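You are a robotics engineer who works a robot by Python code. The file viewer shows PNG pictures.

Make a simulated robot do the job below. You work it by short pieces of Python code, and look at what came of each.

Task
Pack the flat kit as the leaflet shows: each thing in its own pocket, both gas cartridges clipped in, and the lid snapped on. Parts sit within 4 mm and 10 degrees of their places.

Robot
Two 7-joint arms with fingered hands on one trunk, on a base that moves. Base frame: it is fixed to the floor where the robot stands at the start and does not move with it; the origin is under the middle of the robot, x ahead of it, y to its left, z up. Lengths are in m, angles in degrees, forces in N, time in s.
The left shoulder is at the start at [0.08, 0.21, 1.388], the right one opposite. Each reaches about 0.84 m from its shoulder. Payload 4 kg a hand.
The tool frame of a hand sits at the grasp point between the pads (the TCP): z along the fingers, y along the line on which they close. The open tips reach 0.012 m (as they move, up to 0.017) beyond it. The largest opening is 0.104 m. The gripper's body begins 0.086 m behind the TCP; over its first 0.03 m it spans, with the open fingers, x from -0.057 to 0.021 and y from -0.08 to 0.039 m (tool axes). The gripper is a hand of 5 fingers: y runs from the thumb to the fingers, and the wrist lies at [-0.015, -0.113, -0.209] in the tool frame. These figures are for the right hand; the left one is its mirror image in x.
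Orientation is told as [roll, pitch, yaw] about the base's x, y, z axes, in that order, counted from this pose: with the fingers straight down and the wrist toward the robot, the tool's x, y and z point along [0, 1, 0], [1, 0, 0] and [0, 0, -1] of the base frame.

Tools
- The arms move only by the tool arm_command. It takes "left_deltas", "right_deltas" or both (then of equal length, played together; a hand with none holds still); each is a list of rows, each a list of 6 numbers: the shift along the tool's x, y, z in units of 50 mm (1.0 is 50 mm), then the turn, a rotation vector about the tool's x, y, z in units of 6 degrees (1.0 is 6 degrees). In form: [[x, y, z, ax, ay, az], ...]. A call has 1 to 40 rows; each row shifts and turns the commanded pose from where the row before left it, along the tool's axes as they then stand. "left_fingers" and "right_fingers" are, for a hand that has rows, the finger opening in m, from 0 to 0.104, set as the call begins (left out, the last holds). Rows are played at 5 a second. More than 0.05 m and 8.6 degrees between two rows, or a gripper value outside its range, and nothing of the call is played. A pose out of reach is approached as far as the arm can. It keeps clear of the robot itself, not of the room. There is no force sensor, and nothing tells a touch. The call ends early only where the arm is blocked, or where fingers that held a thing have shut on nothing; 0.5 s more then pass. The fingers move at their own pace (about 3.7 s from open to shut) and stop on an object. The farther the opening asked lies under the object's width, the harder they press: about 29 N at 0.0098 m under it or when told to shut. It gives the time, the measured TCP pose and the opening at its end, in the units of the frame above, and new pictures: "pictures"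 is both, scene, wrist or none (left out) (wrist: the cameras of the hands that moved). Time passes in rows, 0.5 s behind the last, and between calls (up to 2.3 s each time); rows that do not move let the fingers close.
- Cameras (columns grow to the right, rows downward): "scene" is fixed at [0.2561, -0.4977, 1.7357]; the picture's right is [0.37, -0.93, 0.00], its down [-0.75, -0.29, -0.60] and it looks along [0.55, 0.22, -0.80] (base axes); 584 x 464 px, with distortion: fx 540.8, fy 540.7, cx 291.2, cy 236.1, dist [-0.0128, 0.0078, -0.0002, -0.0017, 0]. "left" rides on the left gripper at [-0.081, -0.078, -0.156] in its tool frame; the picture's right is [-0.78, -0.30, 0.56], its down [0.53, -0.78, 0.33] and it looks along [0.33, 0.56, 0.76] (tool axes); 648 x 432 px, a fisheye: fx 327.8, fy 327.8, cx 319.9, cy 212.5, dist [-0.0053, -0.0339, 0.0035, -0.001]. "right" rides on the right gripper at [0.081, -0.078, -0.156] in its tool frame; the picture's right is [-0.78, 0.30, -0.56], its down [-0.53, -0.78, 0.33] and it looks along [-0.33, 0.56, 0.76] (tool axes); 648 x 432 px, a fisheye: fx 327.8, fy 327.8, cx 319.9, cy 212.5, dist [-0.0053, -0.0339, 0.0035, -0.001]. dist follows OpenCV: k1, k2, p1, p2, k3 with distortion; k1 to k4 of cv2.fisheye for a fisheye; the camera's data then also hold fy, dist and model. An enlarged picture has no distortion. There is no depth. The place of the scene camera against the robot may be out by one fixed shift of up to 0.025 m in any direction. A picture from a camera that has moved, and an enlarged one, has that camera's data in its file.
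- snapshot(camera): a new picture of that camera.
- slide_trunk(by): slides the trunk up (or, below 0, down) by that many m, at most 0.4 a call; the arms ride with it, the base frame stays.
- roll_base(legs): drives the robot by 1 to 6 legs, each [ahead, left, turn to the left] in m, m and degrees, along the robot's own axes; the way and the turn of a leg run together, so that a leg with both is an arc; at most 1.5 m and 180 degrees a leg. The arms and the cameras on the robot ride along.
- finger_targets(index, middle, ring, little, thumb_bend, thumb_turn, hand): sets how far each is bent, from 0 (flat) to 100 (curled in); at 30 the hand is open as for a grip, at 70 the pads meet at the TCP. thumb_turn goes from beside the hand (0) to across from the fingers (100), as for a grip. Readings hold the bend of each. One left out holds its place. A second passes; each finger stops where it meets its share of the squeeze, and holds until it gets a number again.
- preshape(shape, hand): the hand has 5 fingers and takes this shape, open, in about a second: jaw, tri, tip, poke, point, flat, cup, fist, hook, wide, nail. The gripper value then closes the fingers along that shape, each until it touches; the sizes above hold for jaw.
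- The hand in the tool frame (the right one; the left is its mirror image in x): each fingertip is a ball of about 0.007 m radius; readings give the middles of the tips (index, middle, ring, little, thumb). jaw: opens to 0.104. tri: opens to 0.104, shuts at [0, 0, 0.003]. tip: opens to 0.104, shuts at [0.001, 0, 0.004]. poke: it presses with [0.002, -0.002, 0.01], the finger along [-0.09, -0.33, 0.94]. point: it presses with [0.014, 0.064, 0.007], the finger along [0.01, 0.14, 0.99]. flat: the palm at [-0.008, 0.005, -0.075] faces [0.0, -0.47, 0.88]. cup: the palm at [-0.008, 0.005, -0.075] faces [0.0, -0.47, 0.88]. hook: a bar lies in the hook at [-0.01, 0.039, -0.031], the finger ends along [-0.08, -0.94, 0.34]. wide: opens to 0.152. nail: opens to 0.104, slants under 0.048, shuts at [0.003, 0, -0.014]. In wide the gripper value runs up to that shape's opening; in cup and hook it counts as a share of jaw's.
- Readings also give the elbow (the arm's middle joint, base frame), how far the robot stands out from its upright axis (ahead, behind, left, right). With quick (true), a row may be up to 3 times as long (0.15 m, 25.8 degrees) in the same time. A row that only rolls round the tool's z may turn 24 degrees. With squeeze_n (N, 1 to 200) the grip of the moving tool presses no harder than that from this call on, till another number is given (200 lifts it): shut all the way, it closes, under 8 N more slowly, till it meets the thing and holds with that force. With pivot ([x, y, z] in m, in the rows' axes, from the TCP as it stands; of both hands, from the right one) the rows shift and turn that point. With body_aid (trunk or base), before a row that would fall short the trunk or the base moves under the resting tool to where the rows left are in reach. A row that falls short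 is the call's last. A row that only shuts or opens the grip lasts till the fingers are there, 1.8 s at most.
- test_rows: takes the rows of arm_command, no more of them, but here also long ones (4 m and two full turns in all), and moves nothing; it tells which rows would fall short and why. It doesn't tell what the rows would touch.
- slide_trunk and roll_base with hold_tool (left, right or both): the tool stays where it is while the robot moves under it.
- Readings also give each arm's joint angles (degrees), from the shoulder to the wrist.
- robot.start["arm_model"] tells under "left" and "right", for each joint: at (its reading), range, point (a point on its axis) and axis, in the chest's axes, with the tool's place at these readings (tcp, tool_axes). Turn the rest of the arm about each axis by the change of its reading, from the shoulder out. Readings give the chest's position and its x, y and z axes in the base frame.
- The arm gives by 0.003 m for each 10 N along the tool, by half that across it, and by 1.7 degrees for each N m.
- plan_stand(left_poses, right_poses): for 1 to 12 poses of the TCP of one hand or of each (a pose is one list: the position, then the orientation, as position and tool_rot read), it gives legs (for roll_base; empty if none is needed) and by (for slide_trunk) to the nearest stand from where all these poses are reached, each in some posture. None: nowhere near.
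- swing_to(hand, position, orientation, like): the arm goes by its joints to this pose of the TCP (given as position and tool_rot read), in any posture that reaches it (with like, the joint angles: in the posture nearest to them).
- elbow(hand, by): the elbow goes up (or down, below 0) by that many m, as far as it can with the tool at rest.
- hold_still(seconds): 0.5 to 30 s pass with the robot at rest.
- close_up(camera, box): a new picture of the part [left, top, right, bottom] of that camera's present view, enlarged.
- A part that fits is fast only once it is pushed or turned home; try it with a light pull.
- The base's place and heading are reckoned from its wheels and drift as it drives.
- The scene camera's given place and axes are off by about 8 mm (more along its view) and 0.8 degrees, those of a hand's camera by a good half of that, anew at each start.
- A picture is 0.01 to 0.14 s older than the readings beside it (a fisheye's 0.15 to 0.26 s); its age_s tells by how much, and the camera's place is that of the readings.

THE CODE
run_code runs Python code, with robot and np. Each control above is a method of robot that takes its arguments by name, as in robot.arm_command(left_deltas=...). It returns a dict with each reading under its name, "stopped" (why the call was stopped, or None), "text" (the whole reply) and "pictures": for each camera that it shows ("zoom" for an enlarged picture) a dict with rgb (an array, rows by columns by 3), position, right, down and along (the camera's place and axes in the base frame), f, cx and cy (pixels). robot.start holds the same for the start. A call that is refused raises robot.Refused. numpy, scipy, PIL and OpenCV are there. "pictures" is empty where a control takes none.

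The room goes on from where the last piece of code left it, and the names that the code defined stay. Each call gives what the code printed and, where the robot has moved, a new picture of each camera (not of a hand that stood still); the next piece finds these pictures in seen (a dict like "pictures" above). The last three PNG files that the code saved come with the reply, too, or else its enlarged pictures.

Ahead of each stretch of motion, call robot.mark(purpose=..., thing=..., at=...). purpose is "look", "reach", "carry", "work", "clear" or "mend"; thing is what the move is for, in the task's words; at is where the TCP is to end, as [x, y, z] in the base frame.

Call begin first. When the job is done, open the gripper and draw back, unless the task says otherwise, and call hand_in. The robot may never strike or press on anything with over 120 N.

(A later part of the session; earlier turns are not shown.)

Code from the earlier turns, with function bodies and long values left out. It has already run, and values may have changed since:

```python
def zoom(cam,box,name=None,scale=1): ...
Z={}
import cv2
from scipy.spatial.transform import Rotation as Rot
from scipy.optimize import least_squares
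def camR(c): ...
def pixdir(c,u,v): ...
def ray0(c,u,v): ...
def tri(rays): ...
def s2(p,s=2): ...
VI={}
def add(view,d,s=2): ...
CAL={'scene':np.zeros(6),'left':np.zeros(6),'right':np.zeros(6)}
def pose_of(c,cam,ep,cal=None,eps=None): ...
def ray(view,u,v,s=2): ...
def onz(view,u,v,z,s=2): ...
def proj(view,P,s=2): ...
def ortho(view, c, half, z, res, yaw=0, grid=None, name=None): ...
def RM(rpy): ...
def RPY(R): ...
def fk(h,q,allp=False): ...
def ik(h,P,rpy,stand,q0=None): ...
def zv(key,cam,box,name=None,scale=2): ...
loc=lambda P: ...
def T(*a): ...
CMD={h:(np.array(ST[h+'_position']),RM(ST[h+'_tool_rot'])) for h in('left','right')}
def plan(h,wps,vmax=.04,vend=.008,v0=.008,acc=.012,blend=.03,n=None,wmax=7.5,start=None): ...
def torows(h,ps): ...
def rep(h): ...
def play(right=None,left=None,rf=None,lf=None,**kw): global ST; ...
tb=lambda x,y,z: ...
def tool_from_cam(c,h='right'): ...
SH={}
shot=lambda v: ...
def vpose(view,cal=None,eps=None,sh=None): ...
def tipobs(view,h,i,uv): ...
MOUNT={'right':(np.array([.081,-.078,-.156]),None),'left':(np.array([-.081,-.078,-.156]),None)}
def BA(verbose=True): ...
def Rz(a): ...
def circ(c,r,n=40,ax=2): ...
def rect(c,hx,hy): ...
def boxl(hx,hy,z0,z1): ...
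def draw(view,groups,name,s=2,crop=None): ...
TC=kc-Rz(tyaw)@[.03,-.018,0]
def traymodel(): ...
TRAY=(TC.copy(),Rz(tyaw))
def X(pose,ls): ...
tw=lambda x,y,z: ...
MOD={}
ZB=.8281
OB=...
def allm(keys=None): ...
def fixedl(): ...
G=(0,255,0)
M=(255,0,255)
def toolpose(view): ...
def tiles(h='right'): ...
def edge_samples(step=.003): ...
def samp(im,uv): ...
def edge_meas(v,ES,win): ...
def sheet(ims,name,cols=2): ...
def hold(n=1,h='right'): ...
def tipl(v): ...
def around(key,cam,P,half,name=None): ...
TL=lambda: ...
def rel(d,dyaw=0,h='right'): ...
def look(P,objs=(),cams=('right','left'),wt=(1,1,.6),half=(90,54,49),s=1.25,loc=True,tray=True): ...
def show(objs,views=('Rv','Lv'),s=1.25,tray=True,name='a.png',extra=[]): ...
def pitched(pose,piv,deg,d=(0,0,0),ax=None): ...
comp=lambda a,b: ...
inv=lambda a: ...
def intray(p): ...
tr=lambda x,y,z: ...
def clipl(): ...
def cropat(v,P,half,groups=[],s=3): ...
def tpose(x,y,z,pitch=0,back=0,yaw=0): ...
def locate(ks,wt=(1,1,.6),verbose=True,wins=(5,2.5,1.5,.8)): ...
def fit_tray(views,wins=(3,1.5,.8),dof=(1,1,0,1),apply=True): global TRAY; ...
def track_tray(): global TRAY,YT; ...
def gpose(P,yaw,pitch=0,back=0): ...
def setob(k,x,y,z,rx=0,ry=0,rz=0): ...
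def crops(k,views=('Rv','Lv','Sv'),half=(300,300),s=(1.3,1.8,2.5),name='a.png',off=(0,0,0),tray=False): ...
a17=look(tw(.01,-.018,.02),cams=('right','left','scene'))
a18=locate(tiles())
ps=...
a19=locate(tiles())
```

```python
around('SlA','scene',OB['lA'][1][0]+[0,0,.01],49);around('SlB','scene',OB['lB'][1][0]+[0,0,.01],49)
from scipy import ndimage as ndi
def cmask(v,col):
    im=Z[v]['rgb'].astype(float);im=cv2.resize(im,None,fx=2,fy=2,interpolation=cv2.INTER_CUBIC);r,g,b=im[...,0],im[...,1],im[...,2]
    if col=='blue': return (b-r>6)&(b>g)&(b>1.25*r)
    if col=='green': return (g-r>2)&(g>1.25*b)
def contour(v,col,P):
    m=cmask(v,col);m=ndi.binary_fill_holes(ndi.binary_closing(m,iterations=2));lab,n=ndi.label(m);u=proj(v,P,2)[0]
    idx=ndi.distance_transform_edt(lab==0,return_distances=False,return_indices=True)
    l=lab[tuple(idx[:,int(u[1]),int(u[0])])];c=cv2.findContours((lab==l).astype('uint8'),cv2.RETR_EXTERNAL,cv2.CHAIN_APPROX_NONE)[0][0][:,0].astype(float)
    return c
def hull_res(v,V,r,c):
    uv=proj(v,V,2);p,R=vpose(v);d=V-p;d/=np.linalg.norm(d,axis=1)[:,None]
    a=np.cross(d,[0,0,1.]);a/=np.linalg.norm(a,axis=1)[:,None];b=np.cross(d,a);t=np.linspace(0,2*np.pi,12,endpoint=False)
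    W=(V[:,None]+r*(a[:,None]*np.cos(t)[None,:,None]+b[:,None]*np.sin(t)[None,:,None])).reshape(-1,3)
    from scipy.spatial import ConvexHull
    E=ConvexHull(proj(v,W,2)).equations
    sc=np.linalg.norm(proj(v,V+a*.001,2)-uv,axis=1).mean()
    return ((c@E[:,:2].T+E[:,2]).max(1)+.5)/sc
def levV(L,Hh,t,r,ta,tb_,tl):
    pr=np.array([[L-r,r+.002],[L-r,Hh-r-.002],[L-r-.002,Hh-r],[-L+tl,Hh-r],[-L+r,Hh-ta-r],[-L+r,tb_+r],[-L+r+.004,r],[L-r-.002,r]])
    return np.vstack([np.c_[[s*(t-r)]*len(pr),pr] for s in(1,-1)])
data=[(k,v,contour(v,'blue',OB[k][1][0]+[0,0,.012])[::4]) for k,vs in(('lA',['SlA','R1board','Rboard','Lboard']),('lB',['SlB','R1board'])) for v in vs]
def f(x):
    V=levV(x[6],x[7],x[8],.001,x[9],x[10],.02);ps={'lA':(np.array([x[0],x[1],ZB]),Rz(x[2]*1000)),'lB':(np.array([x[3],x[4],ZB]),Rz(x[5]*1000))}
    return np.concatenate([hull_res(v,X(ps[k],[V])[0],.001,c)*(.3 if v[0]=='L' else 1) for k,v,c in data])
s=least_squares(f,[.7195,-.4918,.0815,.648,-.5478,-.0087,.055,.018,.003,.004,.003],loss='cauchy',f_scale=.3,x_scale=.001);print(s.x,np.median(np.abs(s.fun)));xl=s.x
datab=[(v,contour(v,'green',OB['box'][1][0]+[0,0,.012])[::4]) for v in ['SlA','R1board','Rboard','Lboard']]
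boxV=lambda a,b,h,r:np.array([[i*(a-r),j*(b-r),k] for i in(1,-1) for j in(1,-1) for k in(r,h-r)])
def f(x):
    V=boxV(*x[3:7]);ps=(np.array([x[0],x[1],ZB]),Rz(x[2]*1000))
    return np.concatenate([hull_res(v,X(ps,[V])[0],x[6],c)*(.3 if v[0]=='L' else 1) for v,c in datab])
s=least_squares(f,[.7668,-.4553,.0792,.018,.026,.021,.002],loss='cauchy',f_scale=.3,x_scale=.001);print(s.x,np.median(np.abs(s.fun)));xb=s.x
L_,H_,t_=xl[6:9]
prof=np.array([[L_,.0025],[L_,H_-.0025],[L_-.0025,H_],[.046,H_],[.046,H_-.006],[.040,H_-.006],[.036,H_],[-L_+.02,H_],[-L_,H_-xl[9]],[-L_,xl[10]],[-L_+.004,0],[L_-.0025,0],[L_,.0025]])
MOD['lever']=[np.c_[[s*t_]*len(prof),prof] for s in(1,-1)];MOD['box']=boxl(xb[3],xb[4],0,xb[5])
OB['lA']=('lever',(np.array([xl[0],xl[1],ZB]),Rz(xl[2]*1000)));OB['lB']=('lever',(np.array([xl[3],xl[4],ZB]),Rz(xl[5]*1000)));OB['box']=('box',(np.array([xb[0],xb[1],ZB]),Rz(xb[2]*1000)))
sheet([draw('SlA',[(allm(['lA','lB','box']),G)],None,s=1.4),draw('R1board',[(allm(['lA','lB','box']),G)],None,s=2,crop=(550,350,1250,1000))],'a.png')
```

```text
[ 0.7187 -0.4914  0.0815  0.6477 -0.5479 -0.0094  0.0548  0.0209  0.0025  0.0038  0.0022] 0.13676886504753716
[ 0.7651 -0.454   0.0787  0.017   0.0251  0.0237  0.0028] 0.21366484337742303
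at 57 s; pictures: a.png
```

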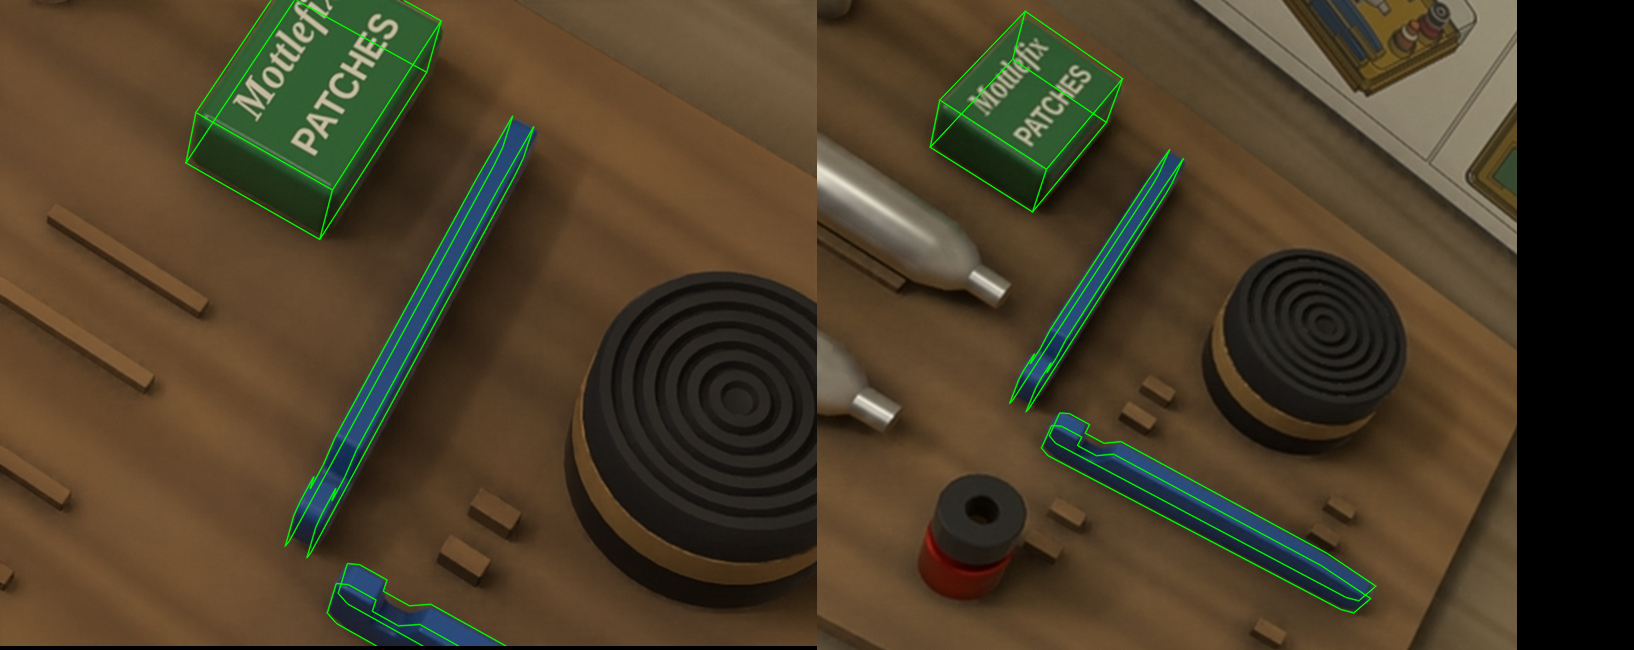

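```python
L_,H_,t_=.055,.020,.003
prof=np.array([[L_,.0025],[L_,H_-.0025],[L_-.0025,H_],[.046,H_],[.046,H_-.006],[.040,H_-.006],[.036,H_],[-L_+.018,H_],[-L_,H_-.004],[-L_,.002],[-L_+.004,0],[L_-.0025,0],[L_,.0025]])
MOD['lever']=[np.c_[[s*t_]*len(prof),prof] for s in(1,-1)]
play(right=[rel([0,0,z]) for z in(-.0015,-.003,-.004)])
robot.mark(purpose='clear',thing='second gas cartridge',at=list(tw(.0,-.018,.07)))
play(right=hold(1),rf=.027)
gl=gpose(OB['lA'][1][0]+OB['lA'][1][1]@[0,.005,.015],81.5,0,.0037)
robot.mark(purpose='reach',thing='tyre lever',at=list(gl[0]))
zt=CMD['right'][1][:,2]
ps=plan('right',[rel(-zt*.012+[0,0,.055]),(gl[0]+[0,0,.075],gl[1]),(gl[0]+[0,0,.035],gl[1])],vmax=.035,v0=.005,vend=.005,acc=.008,blend=.025)
t=robot.test_rows(right_deltas=torows('right',ps))['text'];print(len(ps),t)
if 'every row' in t:
    play(right=ps)
    track_tray()
    a20=look(gl[0],wt=(.15,1,1),cams=('right','scene'))
    show(['lA','box','tube','lB'],('Rv','Sv'),s=1.2,tray=False,extra=[(tipl('Rv'),M)])
```

```text
right t 57.3 stop None pos [0.7636, -0.1702, 0.8534] rot [-0.3, -20.4, -12.6] err mm [2.3 0.3 7.1] cmdrot [  0.  -20.  -12.3] w 0.0153
  tips [[0.0093, 0.014, 0.004], [-0.0087, 0.0142, 0.0027], [-0.0247, -0.0049, -0.064], [-0.0376, -0.0058, -0.0691], [-0.0001, -0.0162, 0.0028]] bend [65.0, 66.0, 100.0, 100.0, 63.0, 100.0] q [-17.9, 15.4, -46.9, 72.6, -45.4, -62.1, 79.3] chest [0.2955, -0.1369, 1.3173]
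["right joints allow a turn about the tool's z of: [110.0, -230.0]"]
right t 58.8 stop None pos [0.7653, -0.1701, 0.8503] rot [-0.4, -20.4, -12.6] err mm [4.  0.4 4. ] cmdrot [  0.  -20.  -12.3] w 0.0265
  tips [[0.0087, 0.0212, 0.004], [-0.0091, 0.0202, 0.0037], [-0.0249, -0.0072, -0.057], [-0.0376, -0.0086, -0.0645], [0.0003, -0.0219, 0.0031]] bend [59.0, 60.0, 96.0, 98.0, 60.0, 100.0] q [-17.9, 15.3, -46.9, 72.1, -45.5, -61.9, 79.6] chest [0.2975, -0.1371, 1.3177]
["right joints allow a turn about the tool's z of: [110.0, -230.0]"]
19 every row is in reach
right fingertips at the last pose, as now bent (base frame): [[0.708, -0.467, 0.883], [0.726, -0.471, 0.883], [0.737, -0.5, 0.944], [0.749, -0.503, 0.952], [0.711, -0.511, 0.884]]
right t 63.2 stop None pos [0.7134, -0.4909, 0.8865] rot [-0.3, 0.3, 81.3] err mm [-0.4 -0.3  4.7] cmdrot [ 0.   0.  81.5] w 0.0265
  tips [[0.0087, 0.0212, 0.004], [-0.0096, 0.0207, 0.0041], [-0.0246, -0.0066, -0.0543], [-0.0356, -0.0077, -0.0619], [0.0003, -0.0219, 0.0031]] bend [59.0, 60.0, 95.0, 96.0, 60.0, 100.0] q [32.7, 38.0, -28.8, 57.3, 53.4, -99.5, -100.8] chest [0.2972, -0.1381, 1.3177]
["right joints allow a turn about the tool's z of: [280.0, -90.0]"]
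tray n 255 med 0.16 shift (array([1.1, 0.5, 0. ]), array([0. , 0. , 0.2]))
moved (array([1. , 0.1, 0. ]), array([0. , 0. , 0.3]))
loc [(175, 0.31), (144, 0.09), (130, 0.11)] corr [ 2.8 -4.5 -1.4] [0.13 0.18 0.17] tool [ 0.7144 -0.4946  0.8847] [ 0.05  0.12 81.4 ] vs cmd [ 0.7 -4.   2.9]
at 63 s; pictures: scene, right, a.png
```

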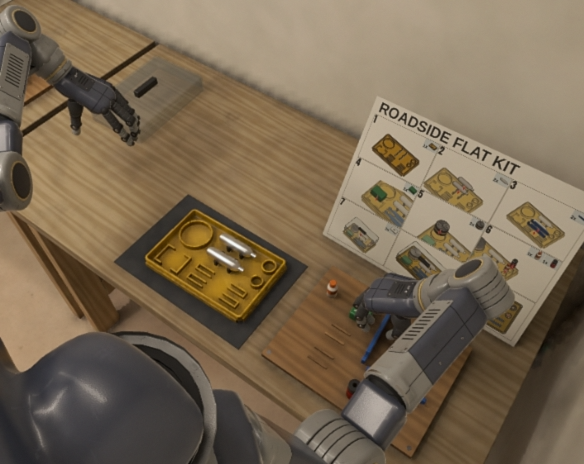

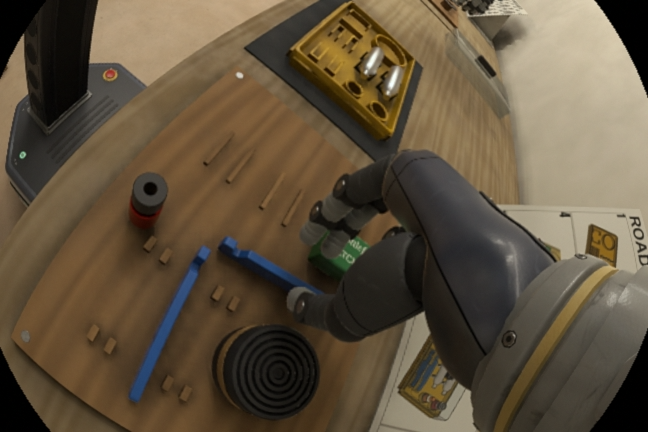

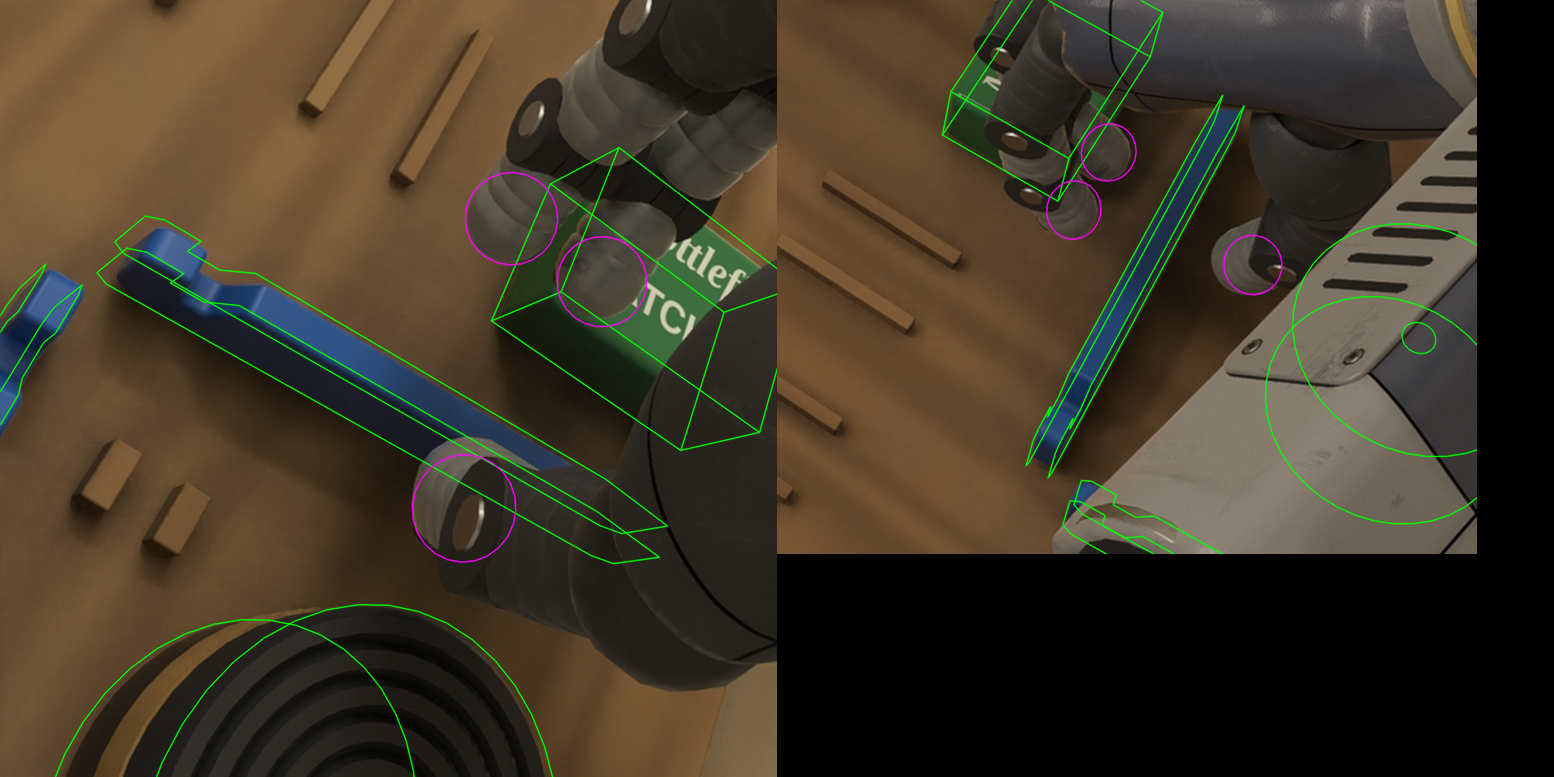

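```python
zv('R20a','right',[110,215,330,432]);zv('R20b','right',[215,0,435,200],'b.png');zv('R20c','right',[0,140,220,400],'c.png',1.2)
Z['R20v']=Z['Rv'];VI['R20v']=VI['Rv'];Z['S20v']=Z['Sv'];VI['S20v']=VI['Sv']
draw('R20a',[(allm(['lA','lB','tube']),G)],'a.png',s=1.6)
```

```text
at 63 s; pictures: b.png, c.png, a.png
```

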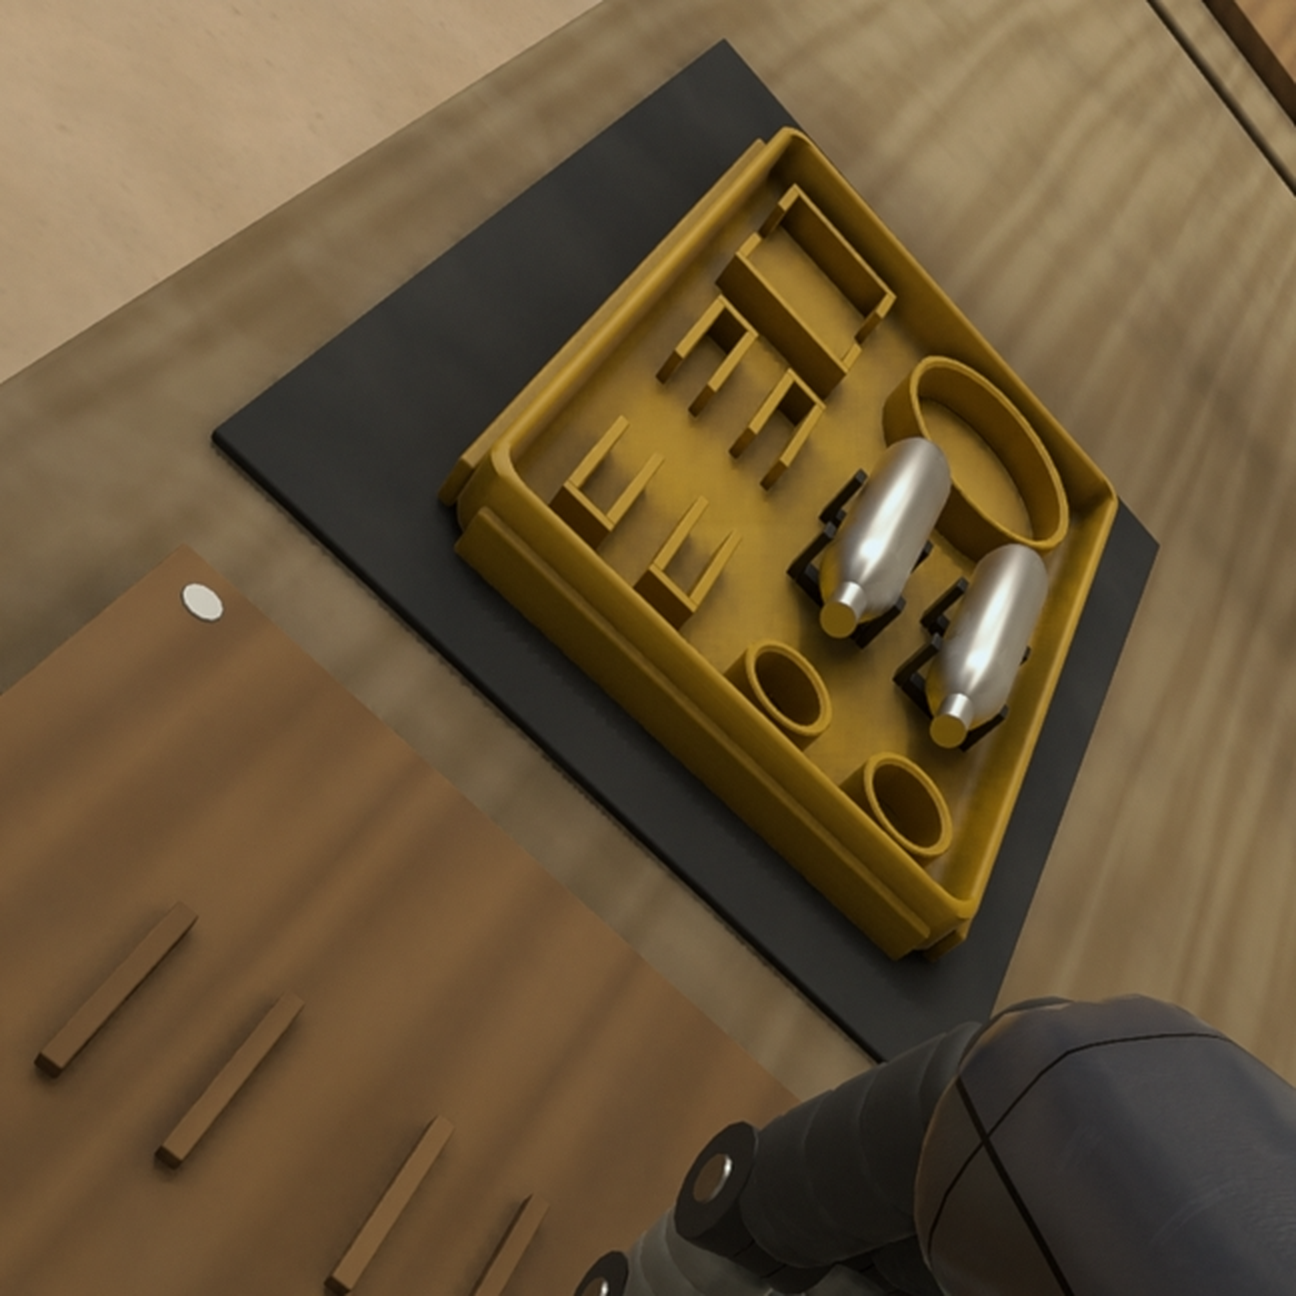

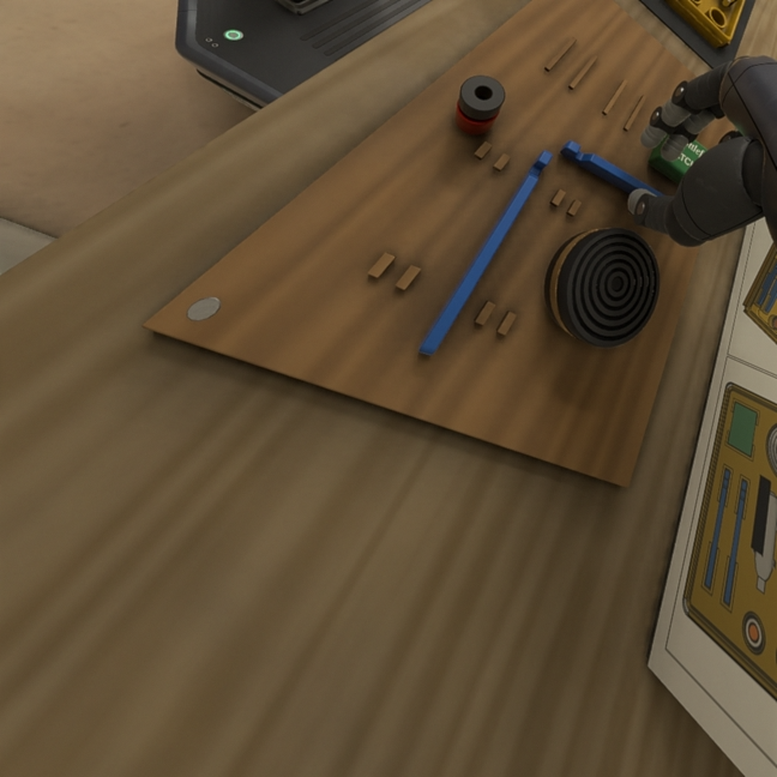

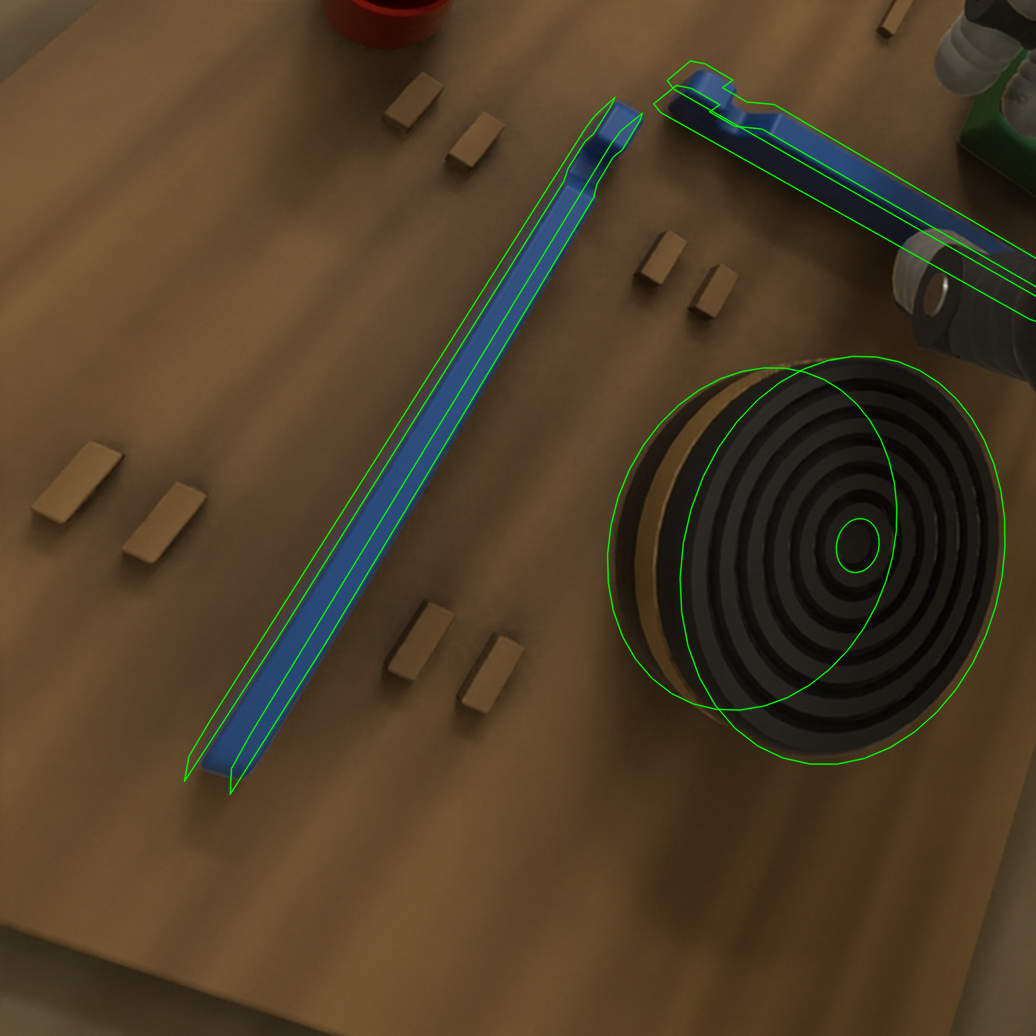

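```python
data=[(k,v,contour(v,'blue',OB[k][1][0]+OB[k][1][1]@[0,.02,.012])[::4]) for k,vs in(('lA',['SlA','R1board','Rboard','Lboard','R20v']),('lB',['SlB','R1board','R20a'])) for v in vs]
def f(x):
    V=levV(x[6],x[7],x[8],.001,x[9],x[10],.02);ps={'lA':(np.array([x[0],x[1],ZB]),Rz(x[2]*1000)),'lB':(np.array([x[3],x[4],ZB]),Rz(x[5]*1000))}
    return np.concatenate([hull_res(v,X(ps[k],[V])[0],.001,c)*(.3 if v[0]=='L' else 1) for k,v,c in data])
s=least_squares(f,[.7205,-.4918,.0815,.649,-.5478,-.0087,.055,.018,.003,.004,.003],loss='cauchy',f_scale=.3,x_scale=.001);print(s.x,np.median(np.abs(s.fun)));xl=s.x
seenk={}
for v in Z:
    if VI[v]==('right',1) and shot(v) in SH: seenk[shot(v)]=v
vs=list(seenk.values());vs=[v for v in vs if abs(SH[shot(v)][0]-.0014)>.0002]
def f(x):
    r=[]
    for v in vs:
        p,R=vpose(v);c=dict(CAL);c['right']=CAL['right']+x[:6];p2,R2=pose_of(Z[v],'right',1,c)
        Q=Rot.from_rotvec(x[9:12]).as_matrix();p2=Q@(p2-TC)*(1+x[12])+TC+x[6:9];R2=Q@R2
        r+=[(p-p2)/.0008,Rot.from_matrix(R@R2.T).as_rotvec()/.0012]
    return np.r_[np.concatenate(r),x/.01]
s=least_squares(f,np.zeros(13));print(len(vs),s.x[:3]*1000,np.degrees(s.x[3:6]),s.x[6:9]*1000,np.degrees(s.x[9:12]),s.x[12],np.sqrt((s.fun**2).mean()),np.sqrt(np.diag(np.linalg.inv(s.jac.T@s.jac)))[:3]*1000)
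old=toolpose('R20a');keep=(CAL['right'].copy());cp=vpose('R20a');pm,Rm=MOUNT['right'];c=keep+s.x[:6]
Rt=cp[1]@(Rm@cv2.Rodrigues(np.array(c[3:]))[0]).T;print('tool-frame change',old[1].T@(cp[0]-Rt@(pm+Rm@c[:3])-old[0])*1000)
xm=s.x
```

```text
[ 0.7217 -0.4916  0.0815  0.6489 -0.548  -0.0087  0.055   0.019   0.0027  0.0062 -0.0023] 0.2617161328877909
19 [ 0.7713  1.8131 -4.0494] [ 0.059  -0.0305  0.1052] [ 1.0441 -0.9665 -3.2188] [0.0255 0.1275 0.1642] -0.0010757727854982062 1.2169677867658466 [0.8705 0.6872 1.0303]
tool-frame change [-0.0108  3.299   2.8648]
at 63 s; pictures: none, as the robot has not moved
```

```python
_toolpose=toolpose
def toolpose(v):
    p,R=_toolpose(v)
    if VI[v][0]=='right': p=p+R@np.array([0,.0027,.0029]);R=R@Rot.from_rotvec(-MOUNT['right'][1]@xm[3:6]).as_matrix()
    return p,R
H_=.0187
prof=np.array([[L_,.0025],[L_,H_-.0025],[L_-.0025,H_],[.046,H_],[.046,H_-.006],[.040,H_-.006],[.036,H_],[-L_+.018,H_],[-L_,H_-.004],[-L_,.002],[-L_+.004,0],[L_-.0025,0],[L_,.0025]])
MOD['lever']=[np.c_[[s*t_]*len(prof),prof] for s in(1,-1)]
OB['lA']=('lever',(np.array([.7207,-.4916,ZB]),Rz(81.5)));OB['lB']=('lever',(np.array([.6487,-.548,ZB]),Rz(-9.0)))
CMD['right']=toolpose('R20a');print(CMD['right'][0])
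gl=gpose(OB['lA'][1][0]+OB['lA'][1][1]@[0.0005,.006,.0137],81.5,0,.0037)
ps=[(gl[0]+[0,0,z],gl[1]) for z in(.032,.029,.025,.021,.016,.011,.007,.003,.001,0)]
play(right=ps,rf=.014)
a21=look(gl[0],wt=(.15,1,1),cams=('right','scene'))
def tipl(v,tv='Rv',h='right'):
    p,R=toolpose(tv);cp,cR=vpose(v);out=[]
    for i in(0,1,4):
        c=p+R@np.array(Z[tv]['st'][h+'_fingertips'][i]);d=c-cp;d/=np.linalg.norm(d);a=np.cross(d,[0,0,1]);a/=np.linalg.norm(a);b=np.cross(d,a)
        t=np.linspace(0,2*np.pi,25);out.append(c+.007*(np.outer(np.cos(t),a)+np.outer(np.sin(t),b)))
    return out
show(['lA'],('Rv','Sv'),s=1.2,tray=False,extra=[(tipl('Rv'),M)])
```

```text
[ 0.7148 -0.492   0.8818]
right t 65.5 stop None pos [0.7138, -0.4887, 0.8507] rot [-0.3, 0.3, 81.3] err mm [-1.   1.5  5.2] cmdrot [ 0.   0.  81.5] w 0.0152
  tips [[0.0074, 0.0144, 0.0038], [-0.0086, 0.0148, 0.0042], [-0.0246, -0.0066, -0.0543], [-0.0374, -0.0085, -0.0617], [-0.0002, -0.0153, 0.0022]] bend [65.0, 64.0, 95.0, 96.0, 64.0, 100.0] q [31.4, 37.3, -29.0, 51.2, 52.7, -94.4, -105.0] chest [0.2971, -0.1381, 1.3177]
["right joints allow a turn about the tool's z of: [270.0, -80.0]"]
loc [(137, 0.22), (148, 0.01), (138, 0.11)] corr [ 1.8 -4.8 -0.3] [0.09 0.16 0.15] tool [ 0.7153 -0.4892  0.8462] [-0.12  0.26 81.39] vs cmd [0.5 1.  0.7]
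at 66 s; pictures: scene, right, a.png
```

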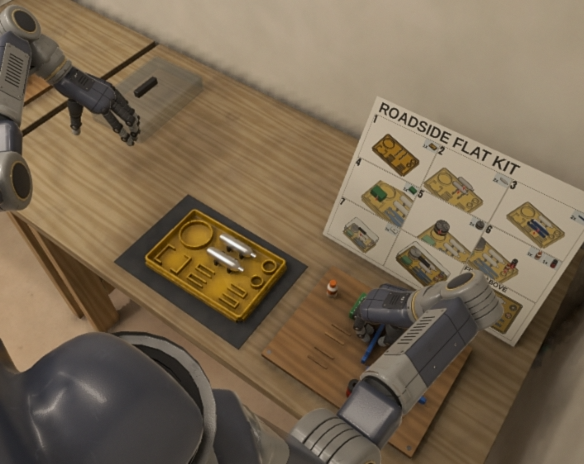

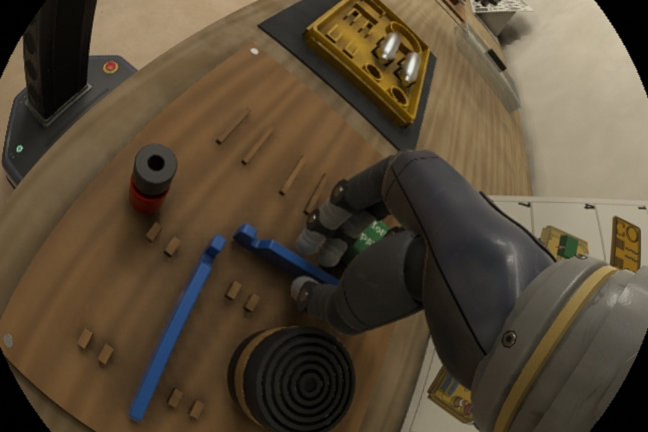

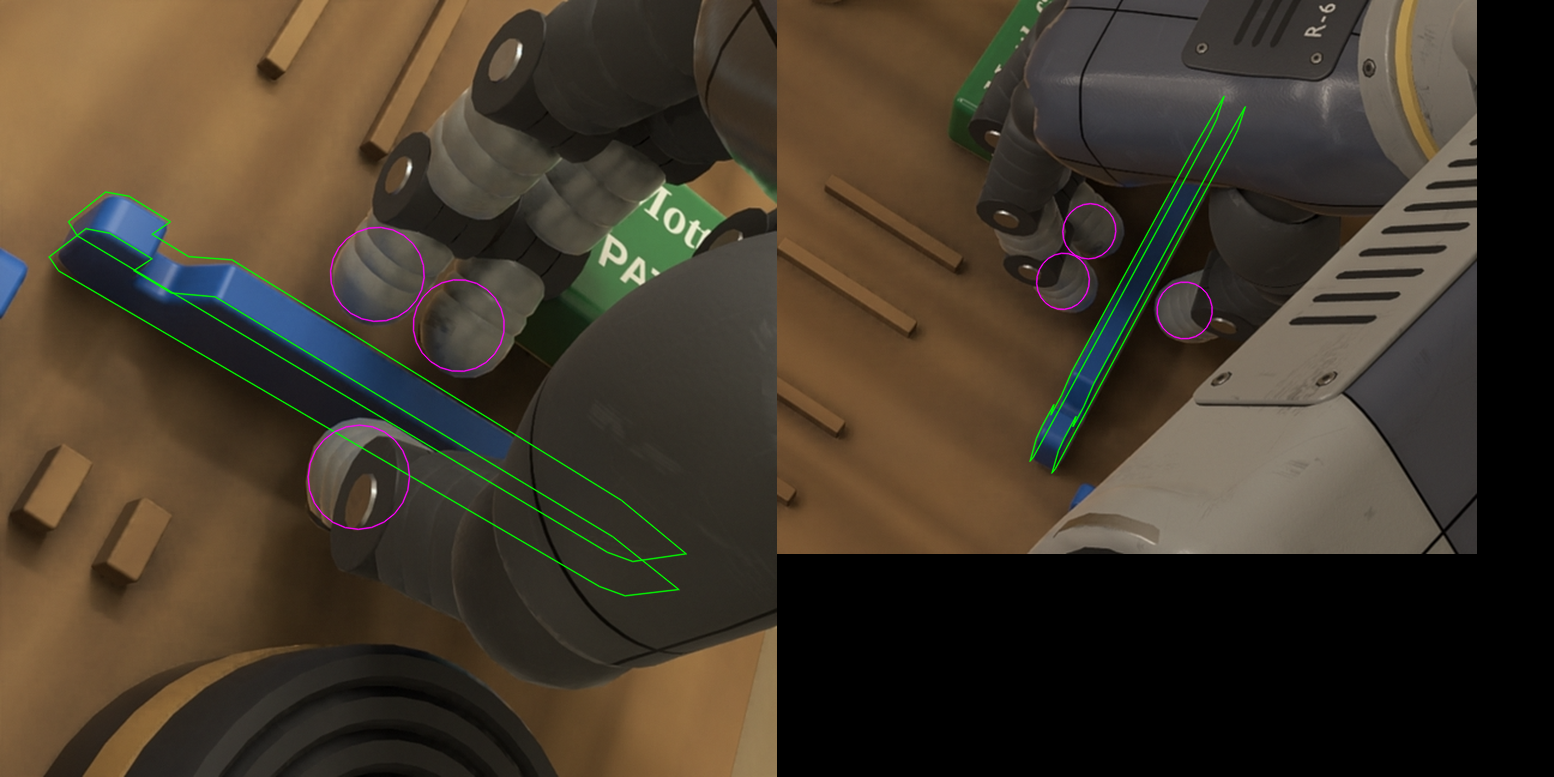

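```python
play(right=hold(1),rf=.0,squeeze_n=5)
a22=look(gl[0],wt=(.15,1,1),cams=('right','scene'))
show(['lA'],('Rv','Sv'),s=1.1,tray=False)
```

```text
right t 67.0 stop None pos [0.7139, -0.4887, 0.8509] rot [-0.3, 0.3, 81.3] err mm [-0.9  1.5  5.4] cmdrot [ 0.   0.  81.5] w 0.0046
  tips [[0.0098, 0.009, 0.0045], [-0.0083, 0.0073, 0.0031], [-0.0251, -0.0072, -0.061], [-0.036, -0.0078, -0.0661], [-0.0002, -0.0094, 0.0025]] bend [69.0, 70.0, 99.0, 99.0, 67.0, 100.0] q [31.4, 37.3, -29.0, 51.2, 52.7, -94.4, -105.0] chest [0.2971, -0.138, 1.3177]
["right joints allow a turn about the tool's z of: [270.0, -80.0]"]
loc [(144, 0.2), (149, 0.1), (139, 0.1)] corr [ 2.1 -5.3 -0.9] [0.11 0.18 0.14] tool [ 0.7156 -0.4896  0.8457] [-0.11  0.25 81.37] vs cmd [0.7 0.6 0.2]
at 67 s; pictures: scene, right, a.png
```

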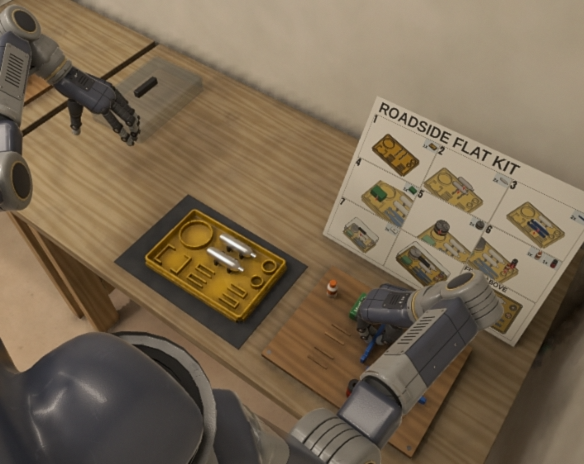

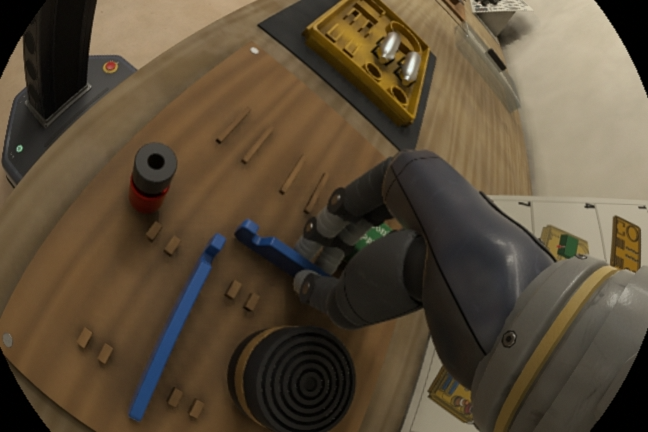

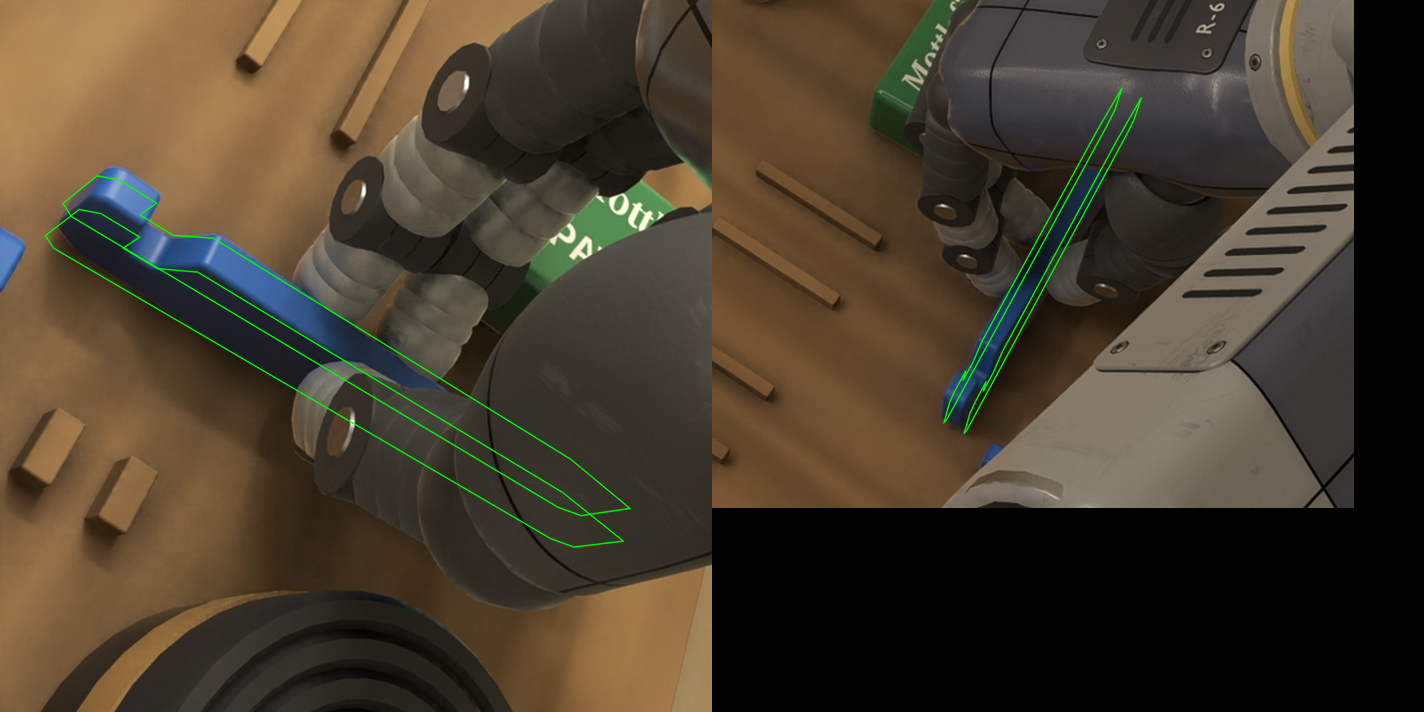

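```python
CMD['right']=(a22[0],CMD['right'][1])
lv=(OB['lA'][1][0]+[0,0,.0003],Rz(79.2));INL=comp(inv(a22),lv)
def tobj(x,y,z,rz=0): return (tw(x/1000,y/1000,z/1000),TRAY[1]@Rz(rz))
hv=comp(tobj(-53,-35,25),inv(INL));print(hv[0],RPY(hv[1]))
robot.mark(purpose='carry',thing='tyre lever',at=list(hv[0]-[0,0,.02]))
ps=plan('right',[rel([0,0,.07]),(hv[0]+[0,0,.05],hv[1]),hv],vmax=.035,v0=.005,vend=.005,acc=.008,blend=.025)
play(right=ps)
a23=look(hv[0]-[0,0,.01],cams=('right','left','scene'),half=(110,60,49))
OB['lA']=('lever',comp(a23,INL));print(intray(OB['lA'][1]))
show(['lA'],('Rv','Lv','Sv'),s=1.2)
```

```text
[ 0.703  -0.1698  0.8615] [-0.1137  0.2507 -9.8005]
right t 71.2 stop None pos [0.7038, -0.1677, 0.8646] rot [-0.2, -0.2, -10.0] err mm [0.8 2.1 3.1] cmdrot [-0.1  0.3 -9.8] w 0.0032
  tips [[0.0098, 0.009, 0.0045], [-0.0083, 0.0073, 0.0031], [-0.0249, -0.0055, -0.0643], [-0.037, -0.0063, -0.0689], [0.0015, -0.0111, 0.0027]] bend [69.0, 70.0, 100.0, 100.0, 68.0, 100.0] q [-12.4, 14.7, -47.6, 86.0, -20.4, -75.4, 58.5] chest [0.298, -0.1372, 1.3161]
["right joints allow a turn about the tool's z of: [130.0, -210.0]"]
loc [(249, 0.2), (220, 0.13), (6, 0.52)] corr [-0.9 -1.3  0.5] [ 0.08 -0.09 -0.  ] tool [ 0.7044 -0.1688  0.8609] [ -0.24  -0.02 -10.1 ] vs cmd [ 1.4  0.9 -0.6]
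loc [(194, 0.32), (147, 0.1), (52, 0.17)] corr [-0.5 -2.9 -1.8] [-0.03  0.19 -0.1 ] tool [0.8788 0.1433 0.9588] [ -0.39  -0.13 -80.21] vs cmd [ 0.  -2.6 -1.9]
(array([-51.8, -33.8,  24.4]), array([-0.1, -0.3, -0.3]))
at 71 s; pictures: scene, right, a.png
```

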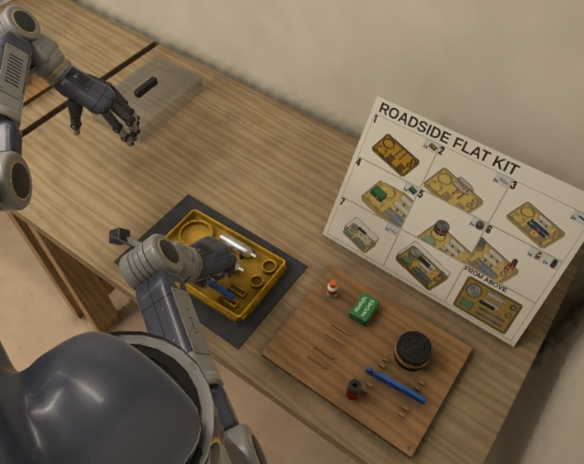

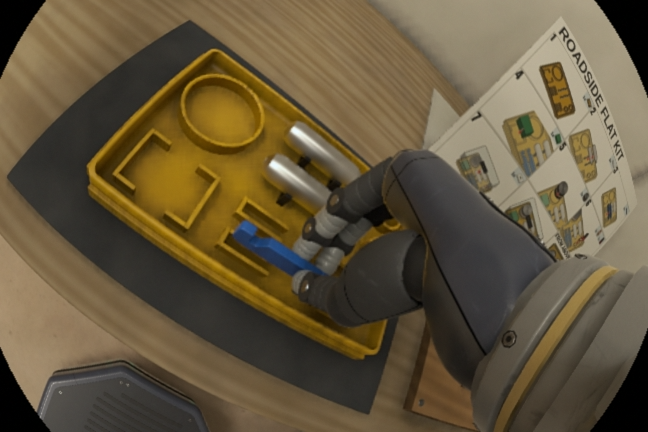

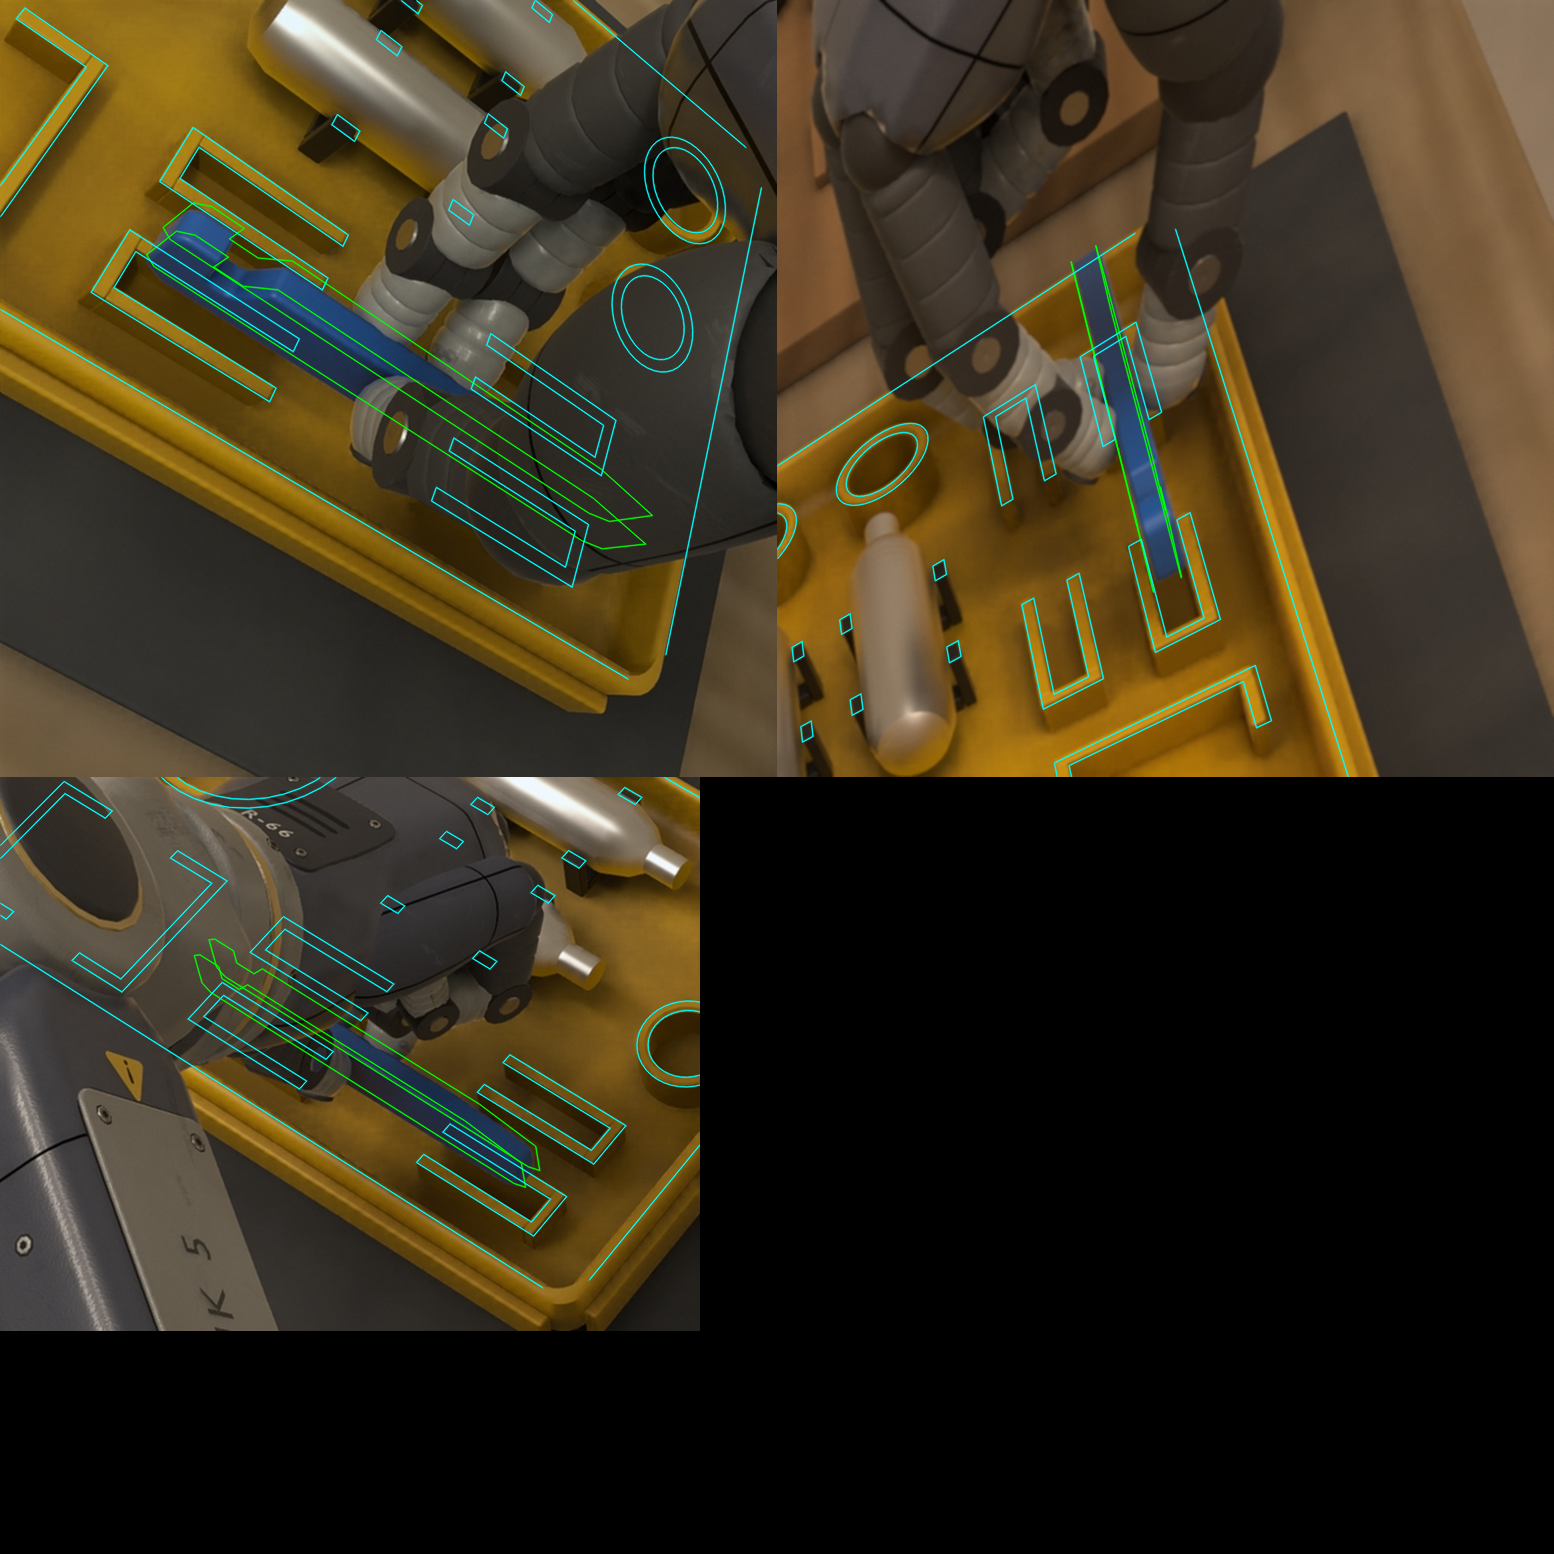

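```python
VL=levV(.0548,.0187,.003,.001,.004,.002,.018)
def fitob(k,views,col,V,r,at,free=(1,1,1,1,1,1)):
    p0=OB[k][1];cs=[(v,contour(v,col,p0[0]+p0[1]@np.array(at[v[0]]))[::3]) for v in views];free=np.array(free)
    mk=lambda x:(p0[0]+p0[1]@(x[:3]*free[:3])/1000,p0[1]@Rot.from_rotvec(np.radians(x[3:6]*free[3:])).as_matrix())
    def f(x):
        return np.r_[np.concatenate([hull_res(v,X(mk(x),[V])[0],r,c)+x[6+i] for i,(v,c) in enumerate(cs)]),x[:6]*.05,(x[6:]-.2)*15]
    x=np.r_[np.zeros(6),[.2]*len(cs)]
    for fs in(1,.3): s=least_squares(f,x,loss='cauchy',f_scale=fs,diff_step=None);x=s.x
    OB[k]=(OB[k][0],mk(x));print(k,intray(OB[k][1]),'dil',x[6:],'med',np.median(np.abs(s.fun)).round(2))
LAT={'R':[0,.03,.01],'L':[0,.02,.018],'S':[0,-.035,.01]}
fitob('lA',('Rv','Lv','Sv'),'blue',VL,.001,LAT)
crops('lA',s=(1.3,1.8,2),tray=True)
```

```text
lA (array([-53.4, -33.9,  23.9]), array([-0.3,  3. , -0.2])) dil [0.2408 0.2056 0.3676] med 0.15
at 71 s; pictures: a.png
```

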